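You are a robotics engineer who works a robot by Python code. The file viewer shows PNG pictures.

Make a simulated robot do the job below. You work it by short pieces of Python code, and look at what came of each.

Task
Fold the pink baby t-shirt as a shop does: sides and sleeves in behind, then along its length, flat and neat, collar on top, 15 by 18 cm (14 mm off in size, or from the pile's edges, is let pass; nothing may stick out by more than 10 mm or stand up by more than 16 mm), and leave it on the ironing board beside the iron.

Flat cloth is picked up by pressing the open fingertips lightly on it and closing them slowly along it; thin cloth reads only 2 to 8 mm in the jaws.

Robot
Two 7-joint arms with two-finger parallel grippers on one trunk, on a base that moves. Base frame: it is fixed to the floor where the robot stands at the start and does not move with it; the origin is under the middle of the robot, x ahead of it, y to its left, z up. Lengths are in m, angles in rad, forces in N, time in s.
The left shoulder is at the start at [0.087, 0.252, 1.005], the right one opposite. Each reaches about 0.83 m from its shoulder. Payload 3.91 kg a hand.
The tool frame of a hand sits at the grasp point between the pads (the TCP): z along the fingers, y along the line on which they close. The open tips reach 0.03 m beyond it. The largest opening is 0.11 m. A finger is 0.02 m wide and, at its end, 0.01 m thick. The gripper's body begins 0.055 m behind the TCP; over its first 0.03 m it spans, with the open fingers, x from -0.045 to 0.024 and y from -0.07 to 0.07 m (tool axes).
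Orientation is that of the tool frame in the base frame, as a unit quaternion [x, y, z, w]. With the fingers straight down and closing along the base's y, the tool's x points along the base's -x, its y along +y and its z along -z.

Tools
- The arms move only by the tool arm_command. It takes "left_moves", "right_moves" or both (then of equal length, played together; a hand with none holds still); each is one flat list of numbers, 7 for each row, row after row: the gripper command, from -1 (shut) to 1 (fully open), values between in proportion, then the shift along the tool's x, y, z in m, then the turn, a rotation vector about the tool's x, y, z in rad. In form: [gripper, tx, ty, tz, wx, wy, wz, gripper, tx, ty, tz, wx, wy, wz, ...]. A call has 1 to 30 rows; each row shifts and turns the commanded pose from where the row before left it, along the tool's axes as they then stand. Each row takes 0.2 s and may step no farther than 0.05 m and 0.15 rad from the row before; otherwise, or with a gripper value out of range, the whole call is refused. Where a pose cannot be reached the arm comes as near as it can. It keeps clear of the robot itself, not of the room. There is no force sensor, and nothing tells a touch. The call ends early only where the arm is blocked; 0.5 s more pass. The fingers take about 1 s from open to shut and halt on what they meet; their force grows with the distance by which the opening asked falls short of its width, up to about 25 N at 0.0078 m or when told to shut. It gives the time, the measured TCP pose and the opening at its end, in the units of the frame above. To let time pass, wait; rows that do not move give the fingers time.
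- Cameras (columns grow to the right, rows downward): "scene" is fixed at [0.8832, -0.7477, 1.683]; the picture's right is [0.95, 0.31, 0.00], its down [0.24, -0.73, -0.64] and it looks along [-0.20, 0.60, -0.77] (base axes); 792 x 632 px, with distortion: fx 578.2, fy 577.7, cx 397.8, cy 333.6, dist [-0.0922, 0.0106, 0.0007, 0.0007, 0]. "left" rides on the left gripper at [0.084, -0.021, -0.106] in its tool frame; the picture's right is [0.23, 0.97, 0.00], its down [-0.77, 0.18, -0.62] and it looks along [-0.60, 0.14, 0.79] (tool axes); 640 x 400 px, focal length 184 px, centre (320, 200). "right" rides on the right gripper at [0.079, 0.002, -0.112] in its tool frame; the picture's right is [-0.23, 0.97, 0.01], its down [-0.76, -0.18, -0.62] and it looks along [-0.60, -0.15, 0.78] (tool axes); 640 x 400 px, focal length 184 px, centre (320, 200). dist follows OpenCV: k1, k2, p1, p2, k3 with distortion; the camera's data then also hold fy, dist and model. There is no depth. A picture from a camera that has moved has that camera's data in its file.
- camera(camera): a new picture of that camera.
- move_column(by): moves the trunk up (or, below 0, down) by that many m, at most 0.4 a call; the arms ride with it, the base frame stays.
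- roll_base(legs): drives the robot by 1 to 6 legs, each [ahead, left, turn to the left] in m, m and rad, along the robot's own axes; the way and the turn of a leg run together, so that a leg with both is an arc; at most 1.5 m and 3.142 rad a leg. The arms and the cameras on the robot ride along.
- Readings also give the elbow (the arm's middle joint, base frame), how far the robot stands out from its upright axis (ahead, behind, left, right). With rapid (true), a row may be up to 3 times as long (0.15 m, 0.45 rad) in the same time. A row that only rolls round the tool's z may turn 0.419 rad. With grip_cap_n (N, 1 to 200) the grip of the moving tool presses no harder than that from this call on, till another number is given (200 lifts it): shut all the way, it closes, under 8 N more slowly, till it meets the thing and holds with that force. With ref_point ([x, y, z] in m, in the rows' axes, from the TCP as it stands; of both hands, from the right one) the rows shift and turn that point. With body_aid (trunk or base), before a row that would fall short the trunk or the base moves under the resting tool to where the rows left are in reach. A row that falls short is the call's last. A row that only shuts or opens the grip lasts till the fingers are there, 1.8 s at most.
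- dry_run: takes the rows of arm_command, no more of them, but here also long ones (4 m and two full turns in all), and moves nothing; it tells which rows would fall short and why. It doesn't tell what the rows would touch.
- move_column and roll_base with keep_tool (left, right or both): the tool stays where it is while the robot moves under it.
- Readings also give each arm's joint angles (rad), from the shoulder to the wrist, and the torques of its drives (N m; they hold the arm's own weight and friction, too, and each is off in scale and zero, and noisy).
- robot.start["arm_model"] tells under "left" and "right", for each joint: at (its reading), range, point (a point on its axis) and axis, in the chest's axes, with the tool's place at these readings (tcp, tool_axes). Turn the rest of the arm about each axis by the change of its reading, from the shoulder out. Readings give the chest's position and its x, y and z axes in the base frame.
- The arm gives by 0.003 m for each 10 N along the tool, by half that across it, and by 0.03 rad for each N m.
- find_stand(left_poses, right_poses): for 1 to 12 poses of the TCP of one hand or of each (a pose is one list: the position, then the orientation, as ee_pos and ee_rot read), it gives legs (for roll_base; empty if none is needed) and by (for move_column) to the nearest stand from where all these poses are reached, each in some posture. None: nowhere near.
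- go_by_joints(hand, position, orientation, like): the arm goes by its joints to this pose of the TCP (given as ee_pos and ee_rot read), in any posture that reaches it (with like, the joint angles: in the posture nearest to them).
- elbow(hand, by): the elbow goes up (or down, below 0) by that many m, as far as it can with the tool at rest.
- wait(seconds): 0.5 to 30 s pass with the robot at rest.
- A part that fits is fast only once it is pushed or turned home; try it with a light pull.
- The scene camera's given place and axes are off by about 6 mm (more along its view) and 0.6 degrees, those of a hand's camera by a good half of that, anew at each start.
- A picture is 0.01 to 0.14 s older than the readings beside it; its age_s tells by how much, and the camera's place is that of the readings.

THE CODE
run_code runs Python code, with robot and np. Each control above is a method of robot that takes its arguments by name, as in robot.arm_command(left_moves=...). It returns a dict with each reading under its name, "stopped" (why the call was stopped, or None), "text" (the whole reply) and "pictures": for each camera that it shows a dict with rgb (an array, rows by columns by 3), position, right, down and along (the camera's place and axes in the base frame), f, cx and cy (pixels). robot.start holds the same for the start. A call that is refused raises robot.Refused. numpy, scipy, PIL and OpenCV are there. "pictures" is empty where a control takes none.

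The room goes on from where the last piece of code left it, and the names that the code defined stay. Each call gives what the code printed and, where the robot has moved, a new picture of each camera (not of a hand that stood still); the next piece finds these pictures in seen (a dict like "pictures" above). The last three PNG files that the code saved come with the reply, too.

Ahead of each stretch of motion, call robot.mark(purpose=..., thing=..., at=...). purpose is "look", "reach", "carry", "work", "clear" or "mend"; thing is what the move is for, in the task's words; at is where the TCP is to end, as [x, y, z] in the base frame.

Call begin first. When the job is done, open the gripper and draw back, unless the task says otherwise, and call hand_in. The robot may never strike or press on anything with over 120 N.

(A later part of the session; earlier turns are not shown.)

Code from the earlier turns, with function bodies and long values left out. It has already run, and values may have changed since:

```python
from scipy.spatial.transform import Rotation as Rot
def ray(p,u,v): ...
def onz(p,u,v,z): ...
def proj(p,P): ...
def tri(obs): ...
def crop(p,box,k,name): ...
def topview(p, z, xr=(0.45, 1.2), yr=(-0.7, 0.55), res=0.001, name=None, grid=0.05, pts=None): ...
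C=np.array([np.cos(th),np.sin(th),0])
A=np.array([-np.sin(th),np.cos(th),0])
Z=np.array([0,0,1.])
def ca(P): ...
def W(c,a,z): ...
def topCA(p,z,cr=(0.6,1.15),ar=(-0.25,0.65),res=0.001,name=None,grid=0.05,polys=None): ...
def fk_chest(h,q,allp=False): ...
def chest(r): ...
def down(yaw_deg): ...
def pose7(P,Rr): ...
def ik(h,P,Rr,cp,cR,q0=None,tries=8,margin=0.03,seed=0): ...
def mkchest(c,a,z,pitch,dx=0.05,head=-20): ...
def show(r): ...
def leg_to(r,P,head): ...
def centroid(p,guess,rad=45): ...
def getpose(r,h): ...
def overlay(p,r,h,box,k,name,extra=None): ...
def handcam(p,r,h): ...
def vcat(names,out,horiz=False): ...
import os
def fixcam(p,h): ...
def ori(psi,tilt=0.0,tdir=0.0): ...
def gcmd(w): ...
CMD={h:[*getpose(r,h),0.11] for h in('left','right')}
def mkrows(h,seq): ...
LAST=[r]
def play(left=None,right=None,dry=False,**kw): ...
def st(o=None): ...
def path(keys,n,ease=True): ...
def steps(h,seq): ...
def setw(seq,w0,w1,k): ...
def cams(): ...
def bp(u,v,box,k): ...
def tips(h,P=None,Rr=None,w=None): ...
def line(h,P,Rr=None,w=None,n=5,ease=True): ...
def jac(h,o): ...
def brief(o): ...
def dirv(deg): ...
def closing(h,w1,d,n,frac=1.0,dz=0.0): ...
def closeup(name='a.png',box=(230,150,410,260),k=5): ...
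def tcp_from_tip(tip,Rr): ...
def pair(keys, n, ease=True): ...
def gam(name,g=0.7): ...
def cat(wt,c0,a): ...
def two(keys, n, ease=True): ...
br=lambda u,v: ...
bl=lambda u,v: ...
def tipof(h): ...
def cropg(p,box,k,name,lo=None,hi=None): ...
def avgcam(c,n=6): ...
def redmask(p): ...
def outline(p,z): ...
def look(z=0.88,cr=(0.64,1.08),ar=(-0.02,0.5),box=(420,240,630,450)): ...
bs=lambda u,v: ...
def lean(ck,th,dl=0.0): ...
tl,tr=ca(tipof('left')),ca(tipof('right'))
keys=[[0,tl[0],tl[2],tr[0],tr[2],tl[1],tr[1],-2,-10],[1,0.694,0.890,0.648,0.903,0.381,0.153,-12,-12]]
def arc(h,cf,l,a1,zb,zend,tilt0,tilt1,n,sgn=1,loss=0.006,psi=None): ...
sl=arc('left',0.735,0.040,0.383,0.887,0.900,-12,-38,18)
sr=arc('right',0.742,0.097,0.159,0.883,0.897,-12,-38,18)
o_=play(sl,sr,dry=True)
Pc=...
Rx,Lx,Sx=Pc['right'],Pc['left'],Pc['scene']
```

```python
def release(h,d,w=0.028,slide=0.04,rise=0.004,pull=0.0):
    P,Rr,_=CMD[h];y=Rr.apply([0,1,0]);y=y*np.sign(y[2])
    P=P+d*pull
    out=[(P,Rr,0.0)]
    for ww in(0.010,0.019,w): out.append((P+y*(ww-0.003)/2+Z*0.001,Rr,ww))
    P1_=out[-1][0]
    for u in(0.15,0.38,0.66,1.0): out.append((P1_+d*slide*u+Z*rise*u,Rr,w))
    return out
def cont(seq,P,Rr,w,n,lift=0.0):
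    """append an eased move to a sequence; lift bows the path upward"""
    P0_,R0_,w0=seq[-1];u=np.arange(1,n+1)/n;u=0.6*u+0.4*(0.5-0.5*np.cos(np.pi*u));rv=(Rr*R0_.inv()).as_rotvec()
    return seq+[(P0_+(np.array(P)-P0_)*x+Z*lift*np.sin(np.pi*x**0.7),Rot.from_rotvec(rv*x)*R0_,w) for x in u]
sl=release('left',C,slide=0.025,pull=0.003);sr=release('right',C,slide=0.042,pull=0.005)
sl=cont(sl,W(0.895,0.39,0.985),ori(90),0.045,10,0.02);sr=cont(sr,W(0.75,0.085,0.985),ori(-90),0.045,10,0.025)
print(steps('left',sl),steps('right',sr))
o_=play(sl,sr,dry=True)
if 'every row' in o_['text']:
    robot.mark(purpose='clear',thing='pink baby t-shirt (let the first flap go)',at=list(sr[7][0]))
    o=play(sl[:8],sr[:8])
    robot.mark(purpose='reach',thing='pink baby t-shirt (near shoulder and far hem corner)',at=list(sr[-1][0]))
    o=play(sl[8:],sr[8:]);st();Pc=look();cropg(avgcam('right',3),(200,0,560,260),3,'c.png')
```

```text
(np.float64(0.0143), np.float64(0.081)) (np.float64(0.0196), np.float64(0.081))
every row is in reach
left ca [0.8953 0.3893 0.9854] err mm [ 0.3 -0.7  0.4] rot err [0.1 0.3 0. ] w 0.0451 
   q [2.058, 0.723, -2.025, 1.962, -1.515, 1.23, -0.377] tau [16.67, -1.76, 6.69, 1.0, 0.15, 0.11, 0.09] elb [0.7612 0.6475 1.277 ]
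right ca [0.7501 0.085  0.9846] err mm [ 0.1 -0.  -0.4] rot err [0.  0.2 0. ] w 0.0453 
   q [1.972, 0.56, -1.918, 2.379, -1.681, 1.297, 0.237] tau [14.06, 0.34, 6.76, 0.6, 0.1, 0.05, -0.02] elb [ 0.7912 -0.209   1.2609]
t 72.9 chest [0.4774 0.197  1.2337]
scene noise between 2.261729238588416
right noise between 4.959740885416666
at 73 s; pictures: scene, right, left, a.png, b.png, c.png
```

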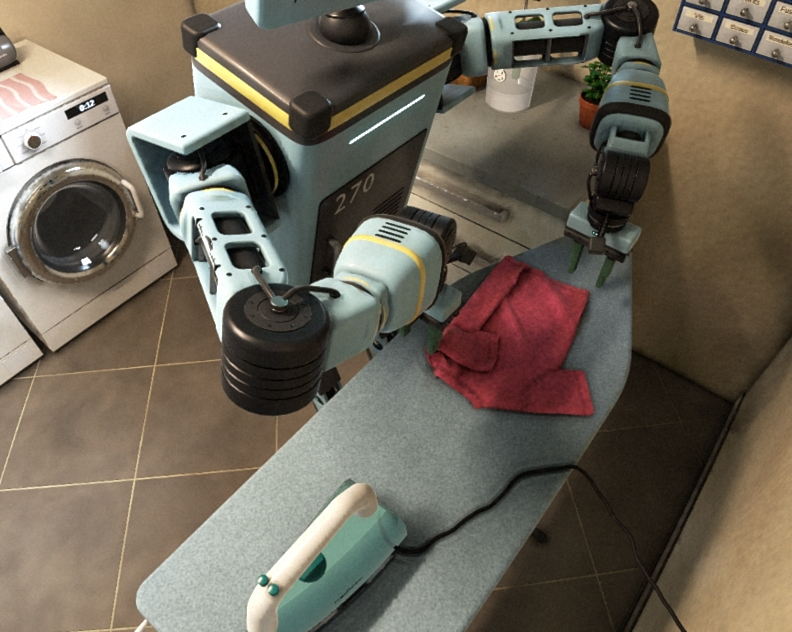

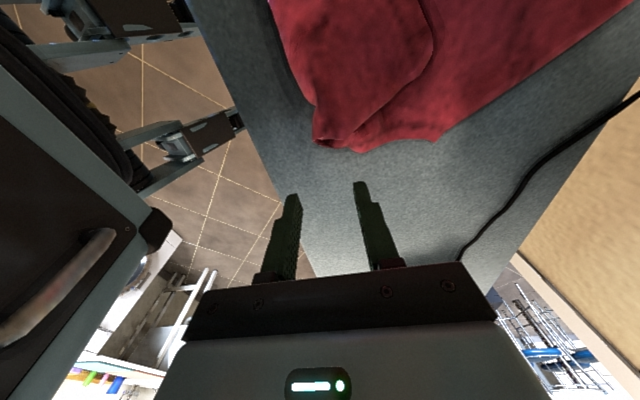

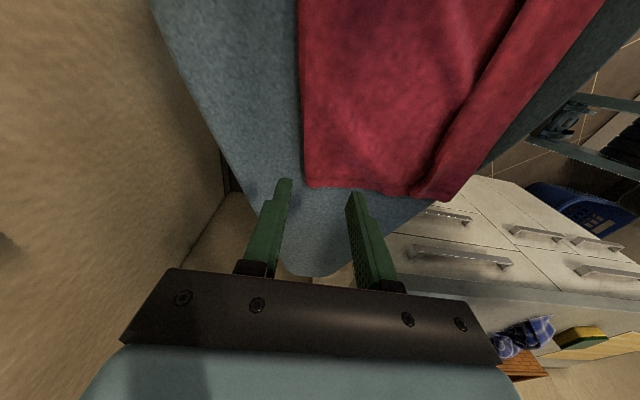

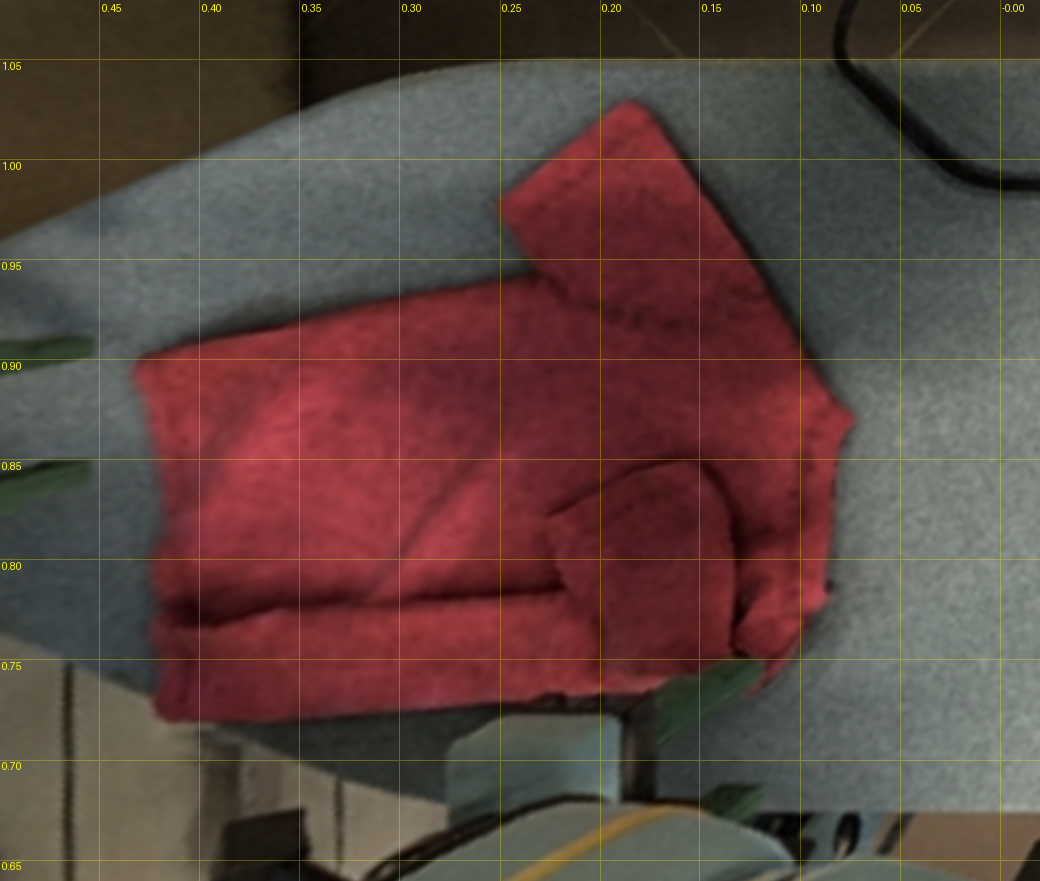

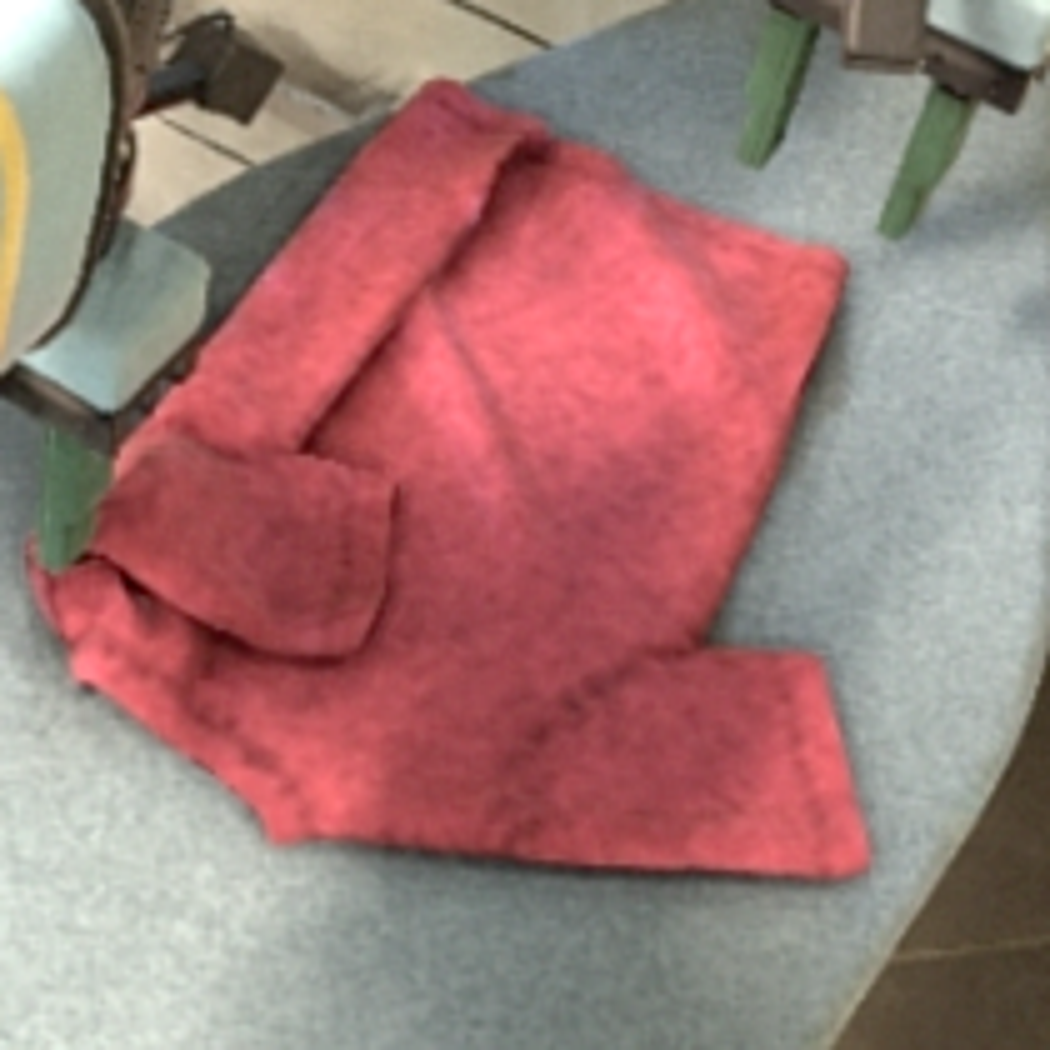

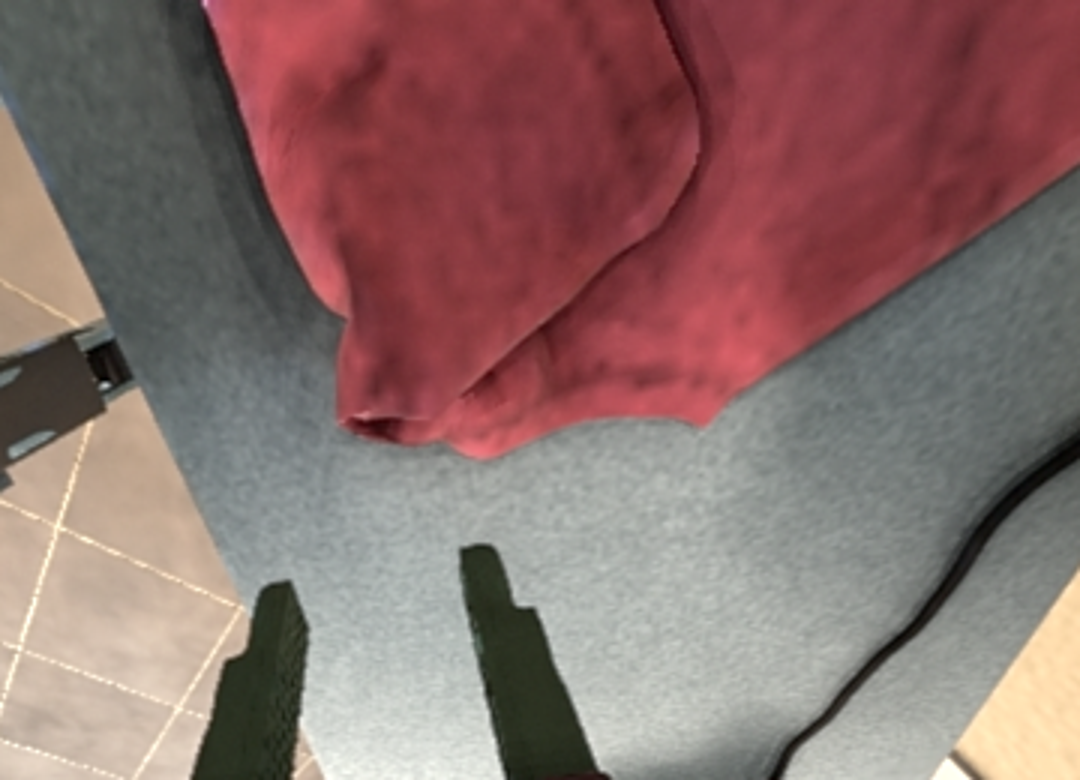

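```python
Rx,Lx,Sx=avgcam('right',4),avgcam('left',4),Pc['scene']
bs=lambda u,v:(Sx,*bp(u,v,(420,240),5));br=lambda u,v:(Rx,*bp(u,v,(200,0),3))
for nm,ob in dict(collarL=[bs(275,843),br(705,427)],collarR=[bs(76,678),br(485,459)],corner=[bs(28,545),br(340,422)],slvtip=[bs(350,655),br(697,150)]).items():
    X,e=tri(ob);print(nm,ca(X),np.round(e,4))
X,e=tri([bs(848,262),(Lx,307,186)]);print('hemL',ca(X),e)
topCA(Rx,0.889,cr=(0.69,0.93),ar=(0.04,0.20),res=0.00025,name='a.png',grid=0.02);gam('a.png')
topCA(Lx,0.889,cr=(0.69,0.97),ar=(0.26,0.46),res=0.00028,name='b.png',grid=0.02);gam('b.png')
cropg(Lx,(270,0,620,230),3,'c.png')
```

```text
right noise between 1.23310546875
left noise between 7.367885416666667
collarL [0.872  0.075  0.8789] [0.0015 0.0015]
collarR [0.7876 0.0838 0.8869] [0.004 0.004]
corner [0.7417 0.1136 0.8942] [0.0014 0.0014]
slvtip [0.8536 0.1574 0.8808] [0.0063 0.0063]
hemL [0.9003 0.4361 0.8757] [np.float64(0.0005114524331777062), np.float64(0.0005114524331772677)]
at 73 s; pictures: a.png, b.png, c.png
```

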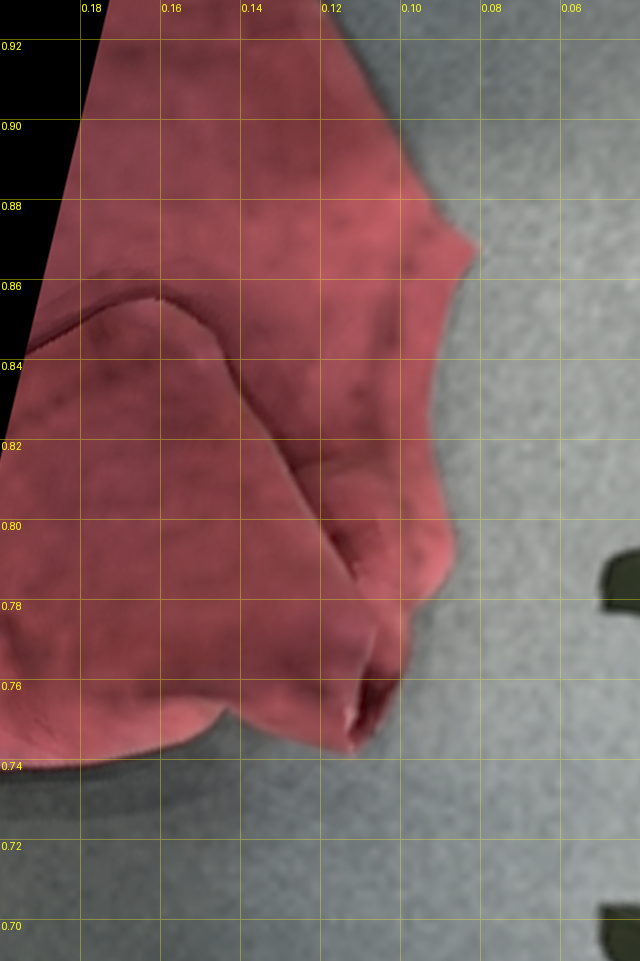

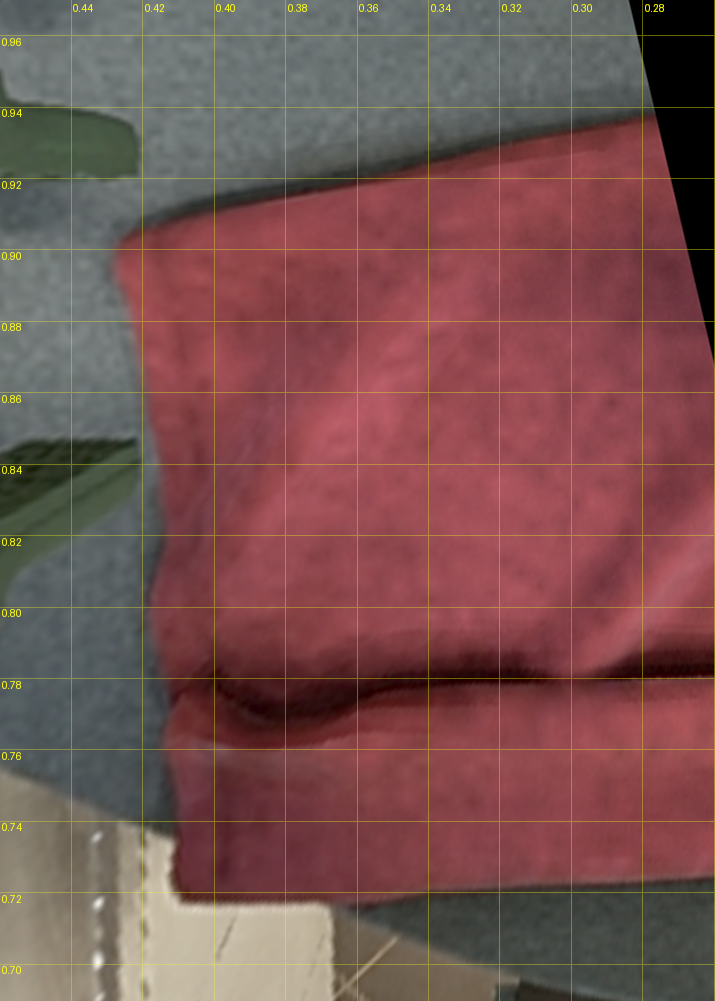

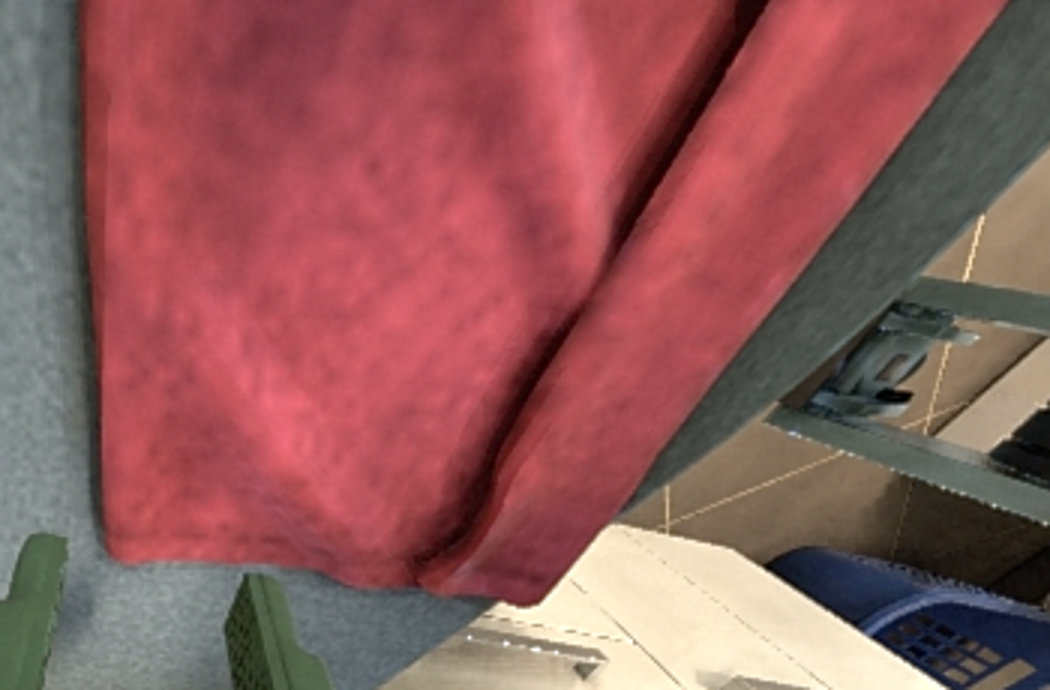

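```python
def touch(hs,step=0.002,want=0.0013,maxn=6):
    """guarded descent; leaves each hand commanded `want` below contact"""
    done={h:False for h in hs};o=LAST[0]
    for i in range(maxn+1):
        dz={h:o[h+'_ee_pos'][2]-CMD[h][0][2] for h in hs}
        print({h:(round(o[h+'_ee_pos'][2],4),round(dz[h]*1000,1),o[h+'_joint torques'][0]) for h in hs})
        for h in hs:
            if dz[h]>0.0009: done[h]=True
        if all(done.values()) or i==maxn:break
        mv={h:[(CMD[h][0]+Z*((dz[h]-want) if done[h] else -step),CMD[h][1],CMD[h][2])] for h in hs}
        o=play(**mv)
    for h in hs: ZC[h]=o[h+'_ee_pos'][2]
    return o
ZC={}
robot.mark(purpose='work',thing='pink baby t-shirt (smooth the shoulder and hem corners outward)',at=list(W(0.755,0.125,0.913)))
o=play(line('left',W(0.886,0.402,0.920),w=0.004,n=6),line('right',W(0.755,0.127,0.919),w=0.004,n=6))
o=touch(['left','right']);st()
Pc=closeup()
```

```text
{'left': (0.92, np.float64(0.0), 15.97), 'right': (0.9188, np.float64(-0.2), 14.71)}
{'left': (0.9177, np.float64(-0.3), 16.48), 'right': (0.9176, np.float64(0.6), 14.53)}
{'left': (0.9162, np.float64(0.2), 16.57), 'right': (0.9158, np.float64(0.8), 13.67)}
{'left': (0.9157, np.float64(1.7), 14.16), 'right': (0.9144, np.float64(1.4), 14.06)}
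left ca [0.8859 0.4018 0.9157] err mm [-0.1 -0.2  1.7] rot err [0.  0.2 0. ] w 0.0042 
   q [1.932, 0.724, -2.1, 1.939, -1.66, 1.117, -0.354] tau [14.16, -1.81, 5.39, 1.42, 0.0, -0.15, 0.08] elb [0.764  0.6493 1.243 ]
right ca [0.7543 0.1275 0.9144] err mm [-0.7  0.5  1.4] rot err [-0.1 -0.3  0. ] w 0.004 
   q [1.799, 0.389, -1.99, 2.217, -1.864, 1.248, 0.305] tau [14.06, 0.05, 6.45, 1.62, 0.05, -0.05, 0.09] elb [ 0.8129 -0.1573  1.2101]
t 76.4 chest [0.4763 0.197  1.2346]
at 76 s; pictures: scene, right, left, a.png
```

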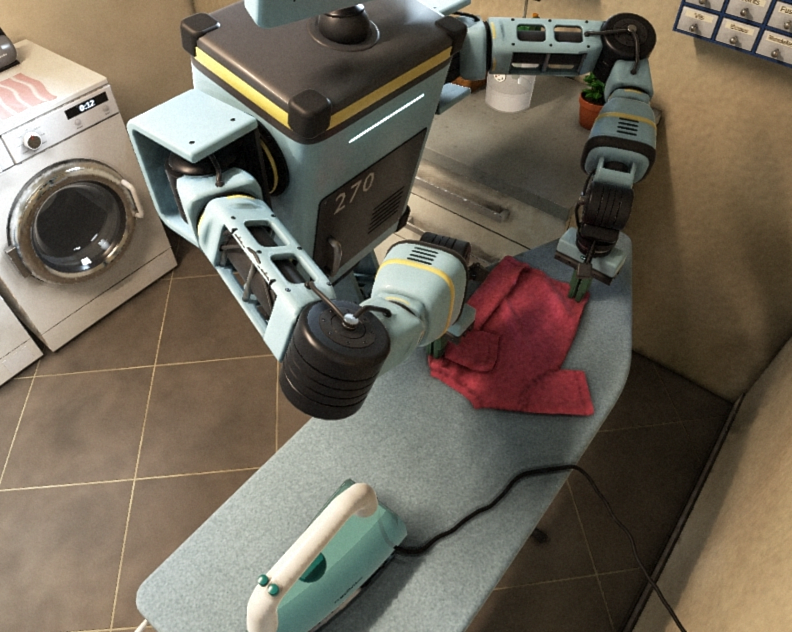

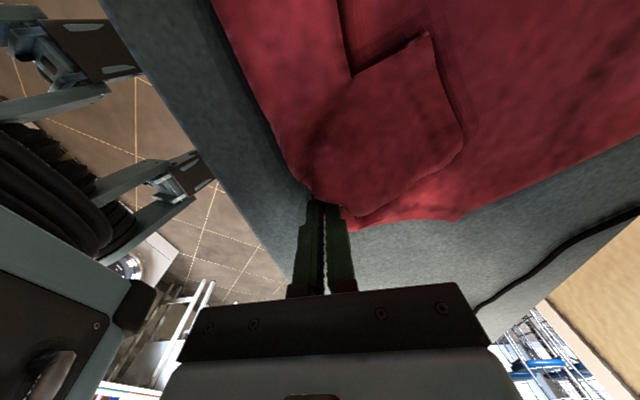

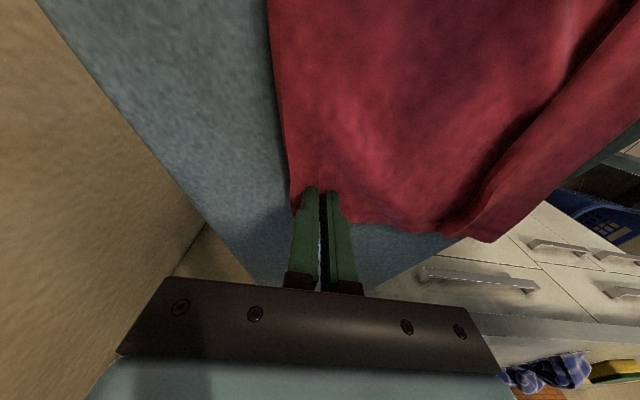

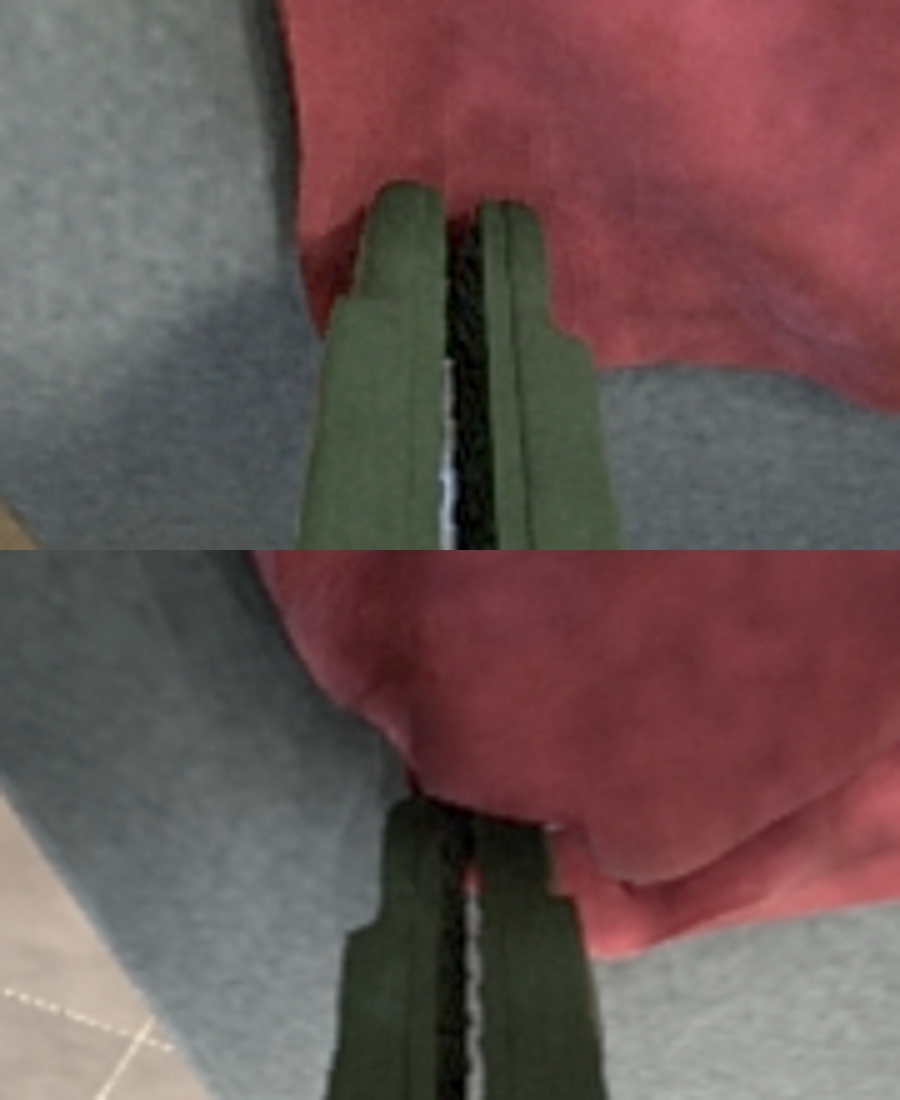

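```python
st()
dL=0.86*C+0.51*A;dR=0.12*C-0.99*A
o=play(line('left',CMD['left'][0]+dL*0.016,n=4),line('right',CMD['right'][0]+dR*0.017,n=4));st()
Pc=look();closeup('c.png')
```

```text
left ca [0.8859 0.4018 0.9157] err mm [-0.1 -0.2  1.7] rot err [0.  0.2 0. ] w 0.0042 
   q [1.932, 0.724, -2.1, 1.939, -1.66, 1.117, -0.354] tau [14.16, -1.81, 5.39, 1.42, 0.0, -0.15, 0.08] elb [0.764  0.6493 1.243 ]
right ca [0.7543 0.1275 0.9144] err mm [-0.7  0.5  1.4] rot err [-0.1 -0.3  0. ] w 0.004 
   q [1.799, 0.389, -1.99, 2.217, -1.864, 1.248, 0.305] tau [14.06, 0.05, 6.45, 1.62, 0.05, -0.05, 0.09] elb [ 0.8129 -0.1573  1.2101]
t 76.4 chest [0.4763 0.197  1.2346]
left ca [0.8985 0.4089 0.9159] err mm [-1.2 -1.3  1.9] rot err [0.  0.2 0. ] w 0.004 
   q [1.944, 0.721, -2.114, 1.894, -1.632, 1.105, -0.405] tau [15.29, -0.99, 4.96, -0.41, -0.58, 0.13, 0.01] elb [0.7641 0.6485 1.2461]
right ca [0.7563 0.1103 0.9137] err mm [-0.8  0.1  0.7] rot err [-0.1 -0.3  0.2] w 0.004 
   q [1.806, 0.445, -2.004, 2.241, -1.874, 1.241, 0.276] tau [14.77, -0.37, 7.23, 1.49, 0.02, 0.08, 0.04] elb [ 0.8074 -0.1744  1.2111]
t 77.8 chest [0.4761 0.1968 1.2344]
scene noise between 2.2630398126838
at 78 s; pictures: scene, right, left, a.png, b.png, c.png
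```

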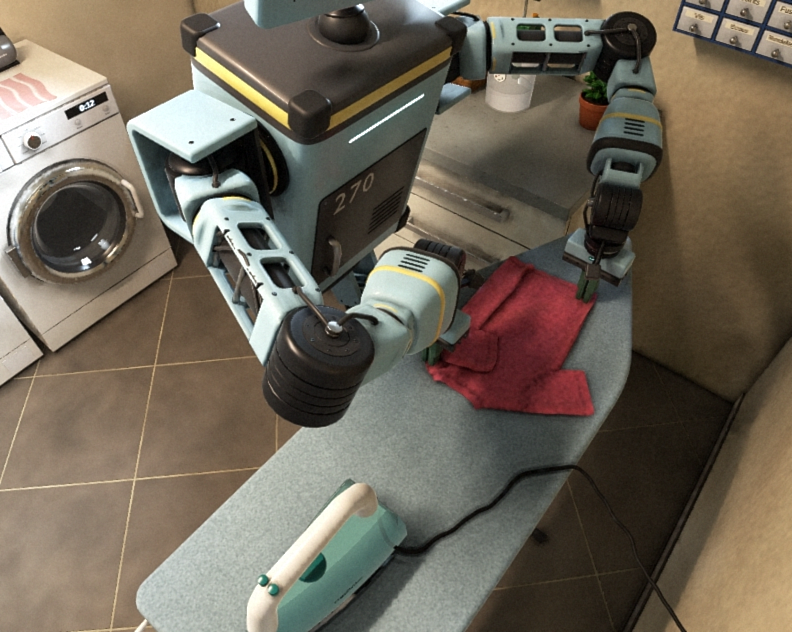

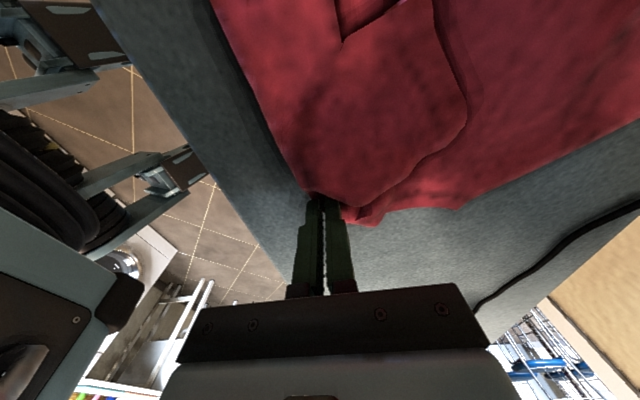

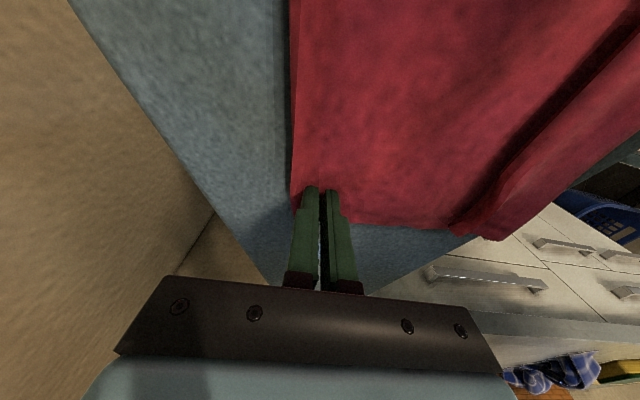

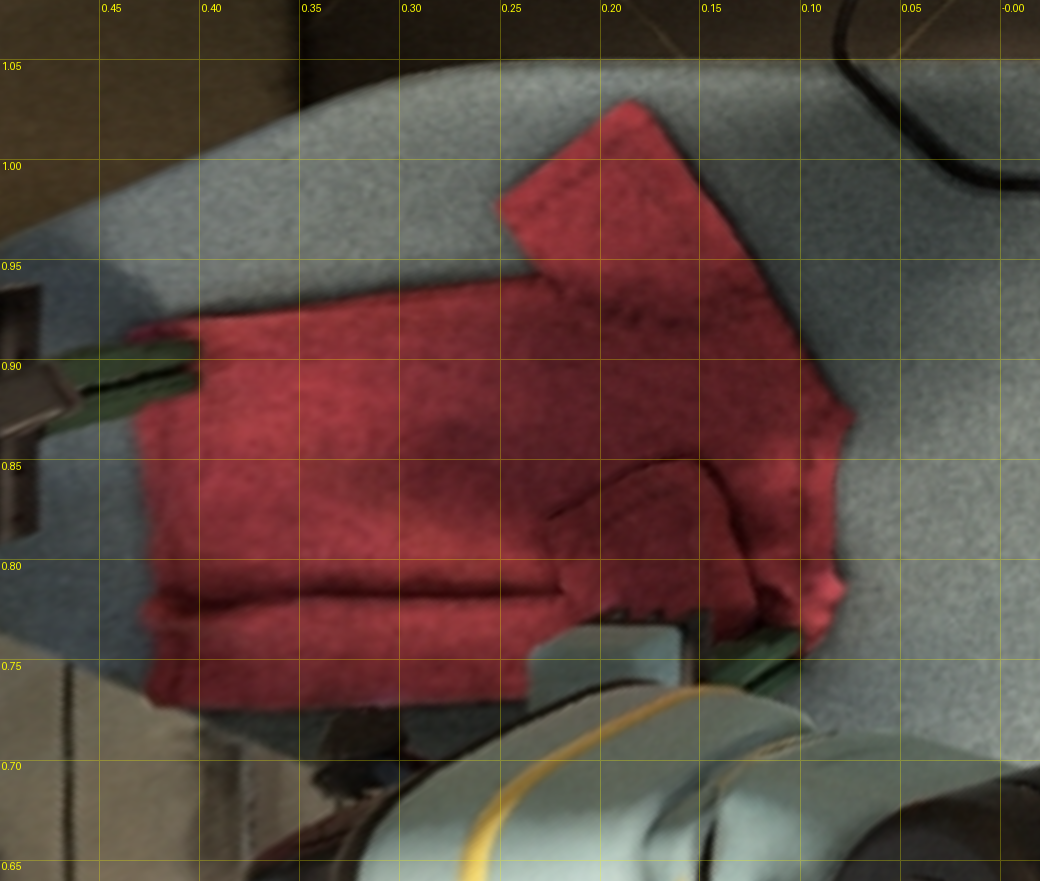

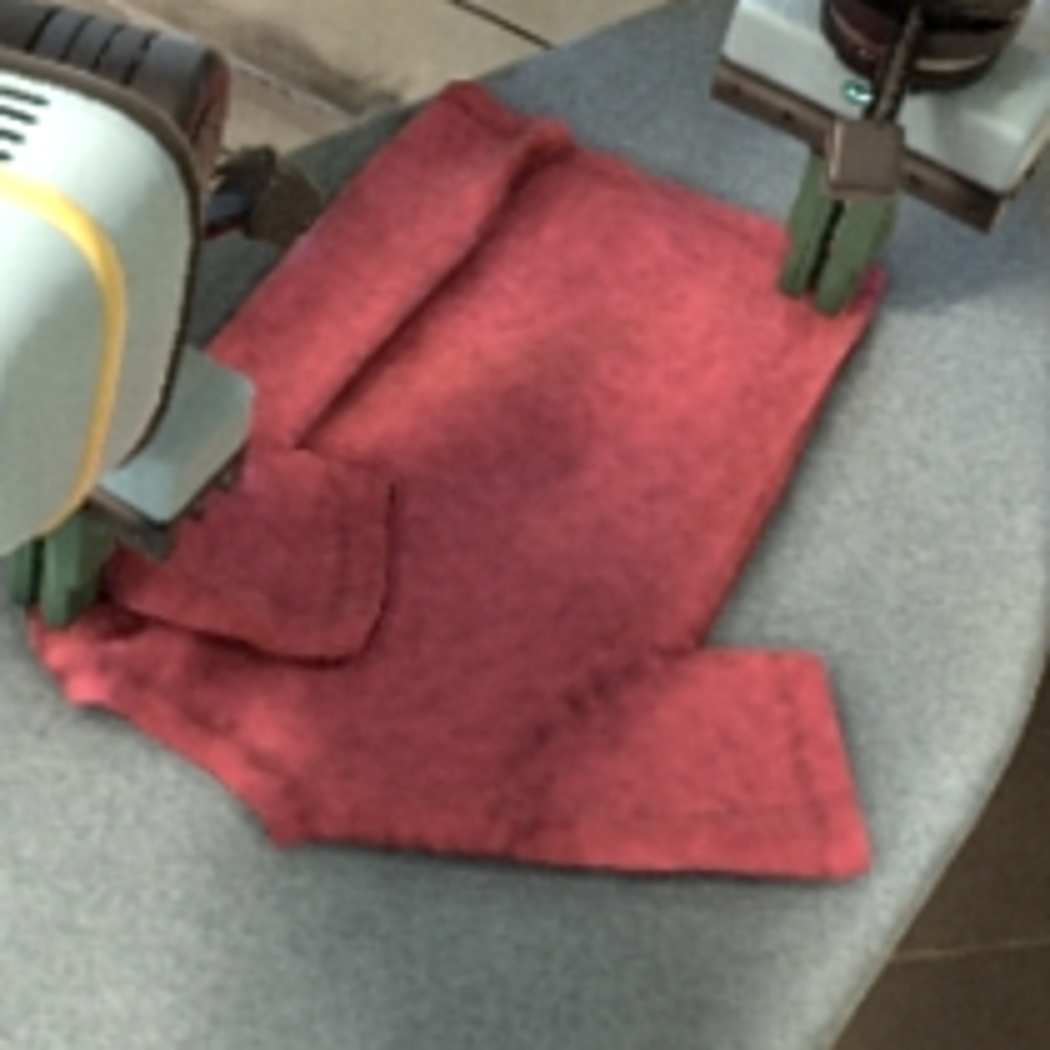

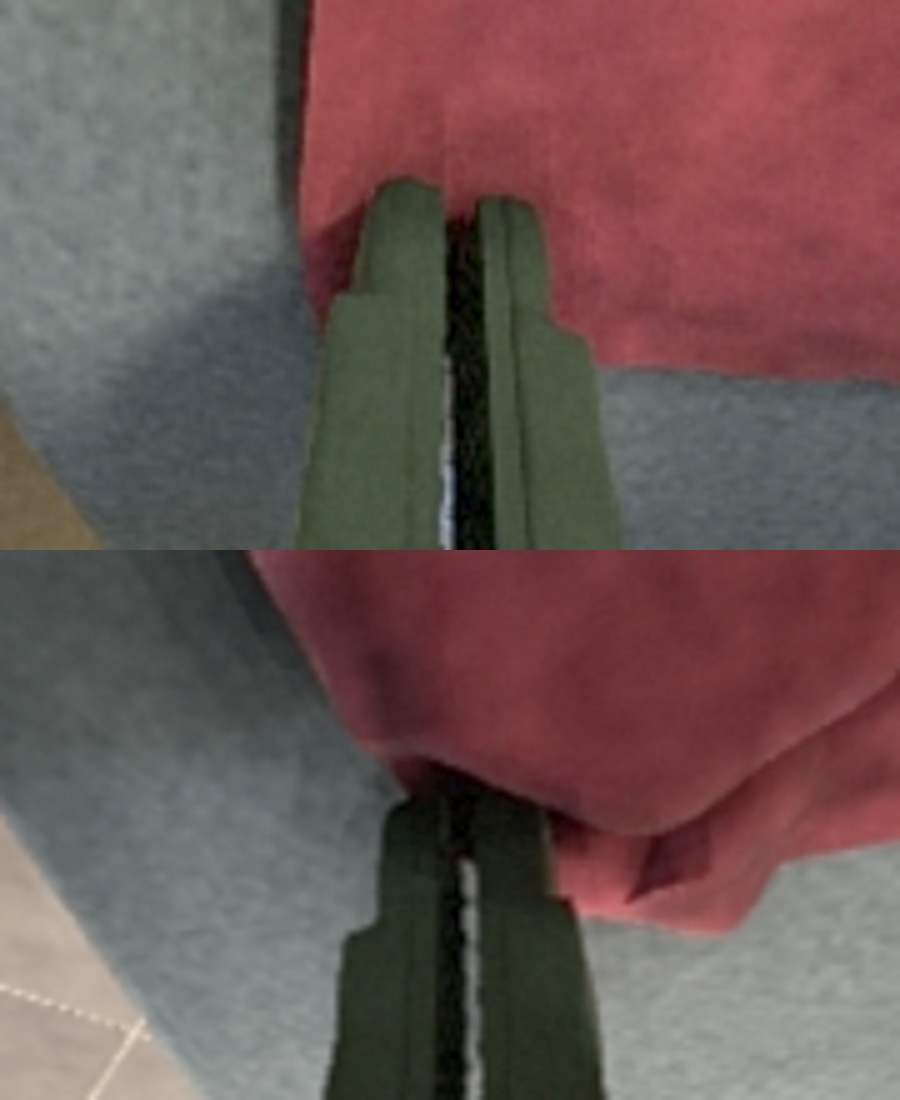

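```python
o=play(right=line('right',CMD['right'][0]+(0.0*C-A)*0.014-Z*0.0008,n=4));st()
Pc=look();cropg(avgcam('right',3),(200,0,560,260),3,'c.png')
```

```text
left ca [0.8986 0.4089 0.9159] err mm [-1.1 -1.2  1.9] rot err [0.1 0.1 0. ] w 0.004 
   q [1.944, 0.721, -2.112, 1.894, -1.634, 1.105, -0.405] tau [15.45, -0.96, 5.11, 0.09, -0.53, 0.06, 0.05] elb [0.7641 0.6485 1.2461]
right ca [0.7561 0.0965 0.9128] err mm [-1.   0.3  0.6] rot err [-0.1 -0.3  0.2] w 0.004 
   q [1.824, 0.485, -2.03, 2.267, -1.885, 1.223, 0.262] tau [14.84, 0.19, 6.37, 1.86, 0.02, 0.05, -0.03] elb [ 0.8023 -0.187   1.2161]
t 79.0 chest [0.4762 0.1967 1.2342]
scene noise between 2.2634440395516346
right noise between 7.190240885416666
at 79 s; pictures: scene, right, a.png, b.png, c.png
```

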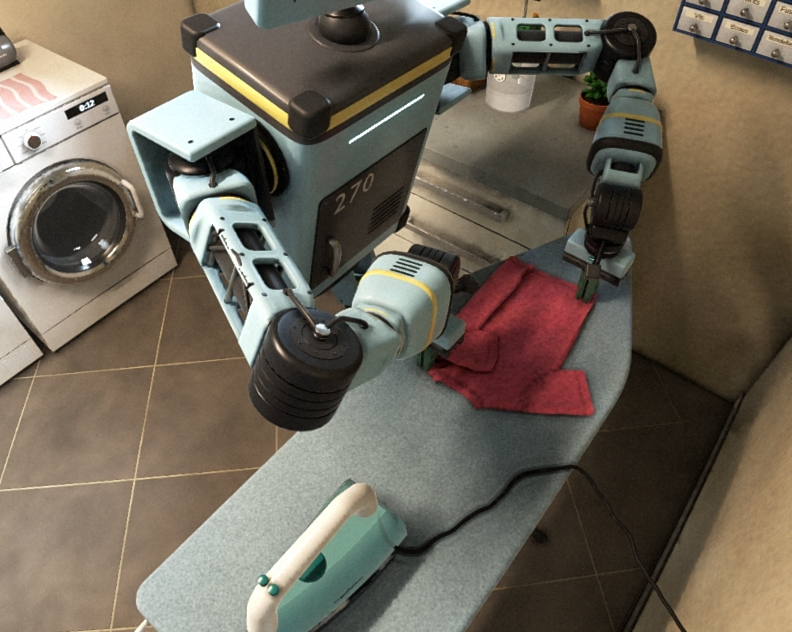

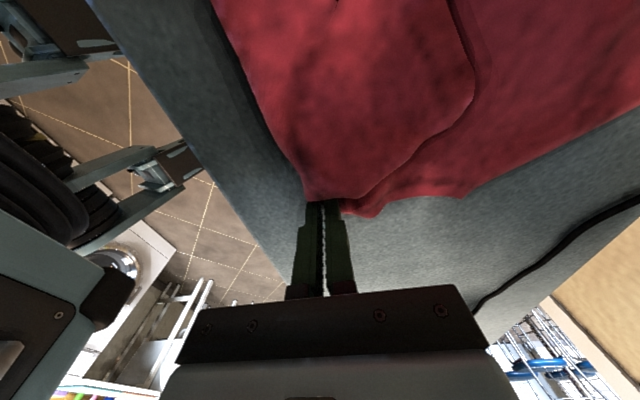

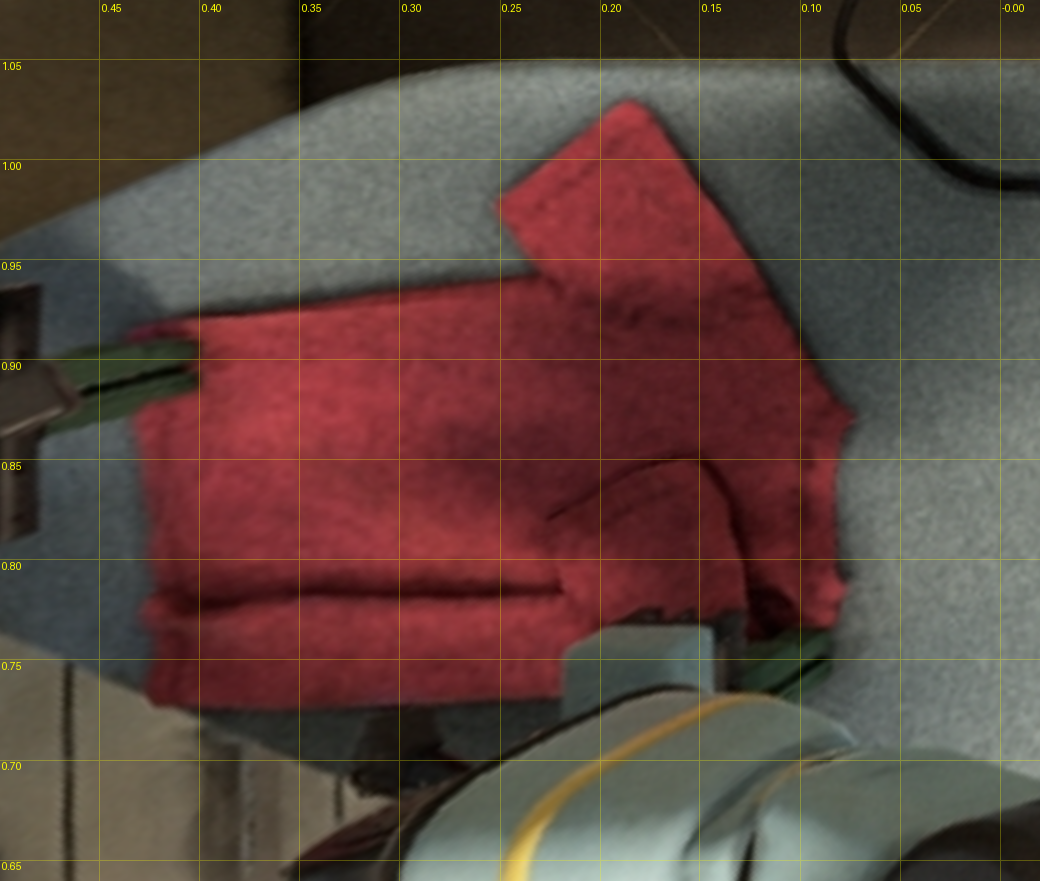

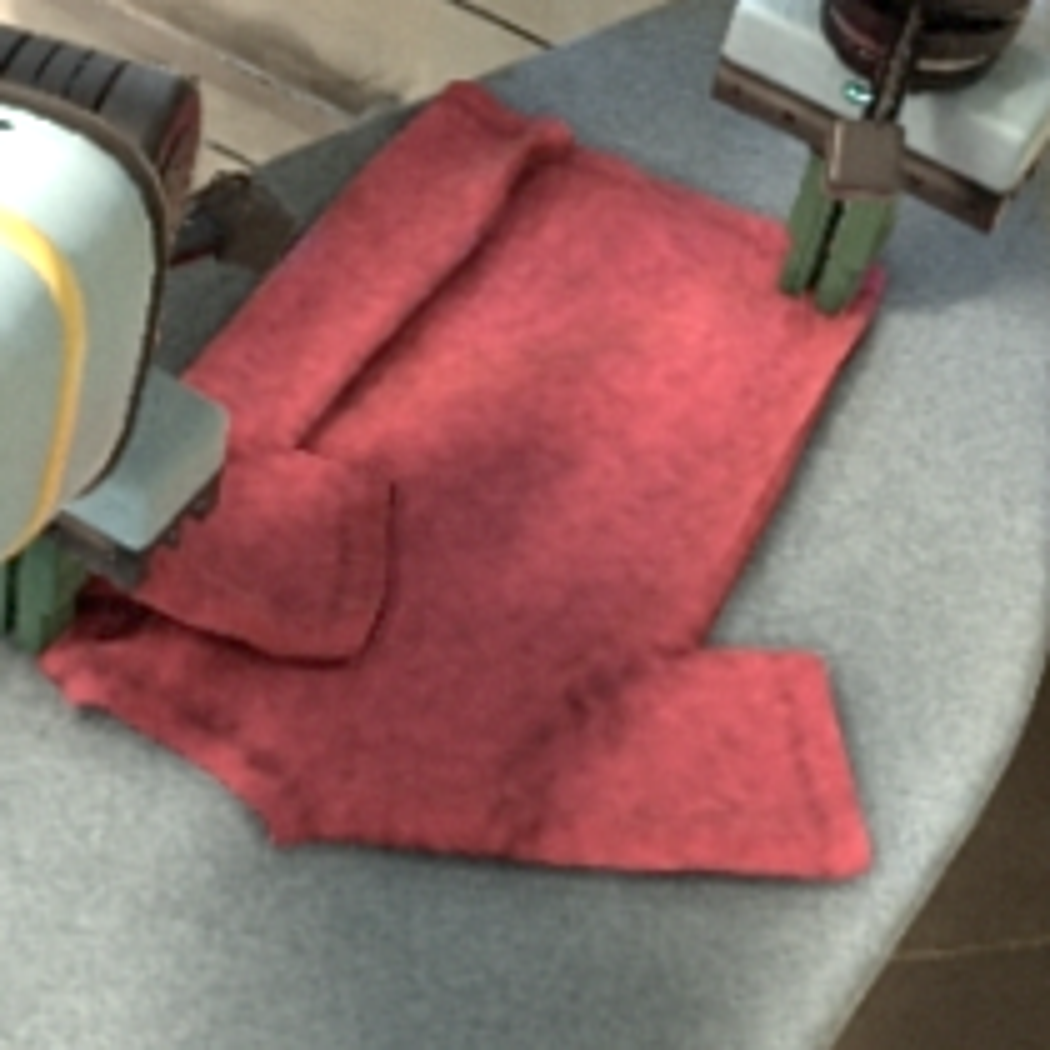

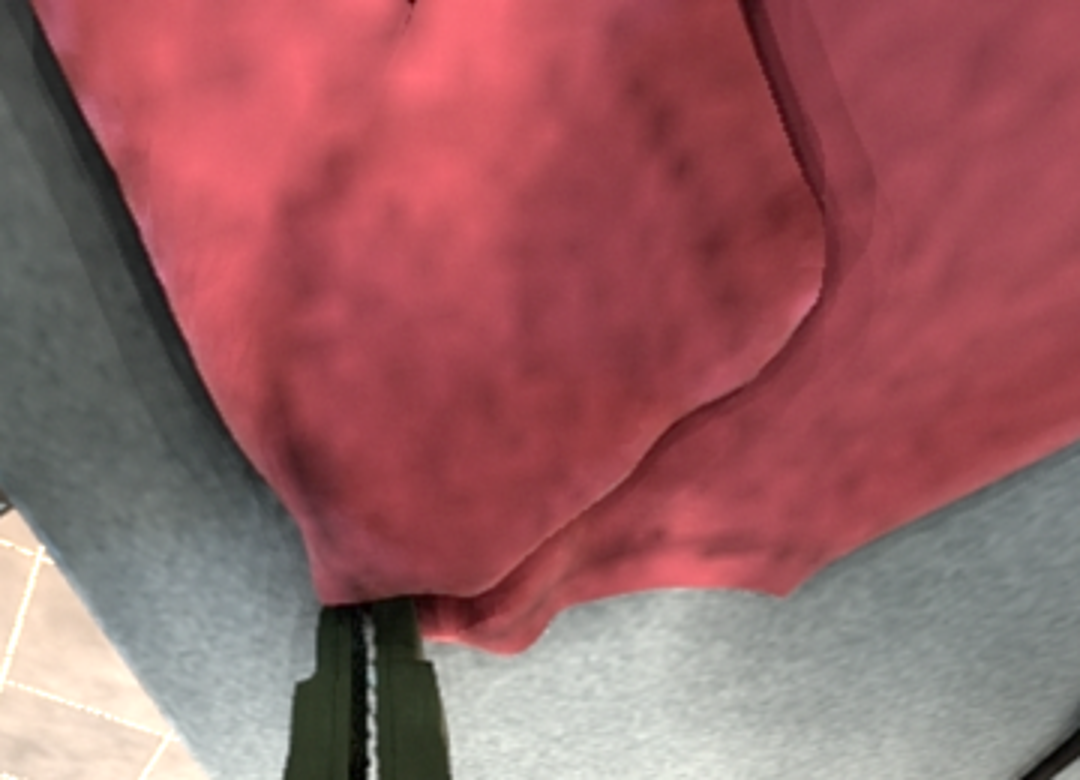

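```python
robot.mark(purpose='reach',thing='pink baby t-shirt (far sleeve corner)',at=list(W(1.017,0.186,0.911)))
P,Rr,_=CMD['right']
sr=[(P+Z*0.008,Rr,0.004)];sr=cont(sr,W(0.83,0.095,0.985),ori(-90),0.036,6,0.012)
o=play(right=sr);st()
Pc=look();Rx=avgcam('right',3);cropg(Rx,(140,0,500,220),3,'c.png')
```

```text
left ca [0.8988 0.409  0.9159] err mm [-0.9 -1.2  1.9] rot err [0.1 0.1 0. ] w 0.0042 
   q [1.943, 0.719, -2.114, 1.892, -1.634, 1.105, -0.405] tau [15.12, -0.76, 4.97, 0.62, -0.45, 0.05, 0.08] elb [0.7641 0.6485 1.2461]
right ca [0.8292 0.0953 0.9855] err mm [-0.8  0.3  0.5] rot err [-0.  -0.2  0. ] w 0.0361 
   q [1.969, 0.527, -1.904, 2.105, -1.599, 1.285, -0.012] tau [15.94, -0.16, 7.69, 0.24, -0.03, 0.04, 0.14] elb [ 0.796  -0.1986  1.2631]
t 81.0 chest [0.4761 0.1968 1.2346]
scene noise between 2.265468503601415
right noise between 6.48626953125
at 81 s; pictures: scene, right, a.png, b.png, c.png
```

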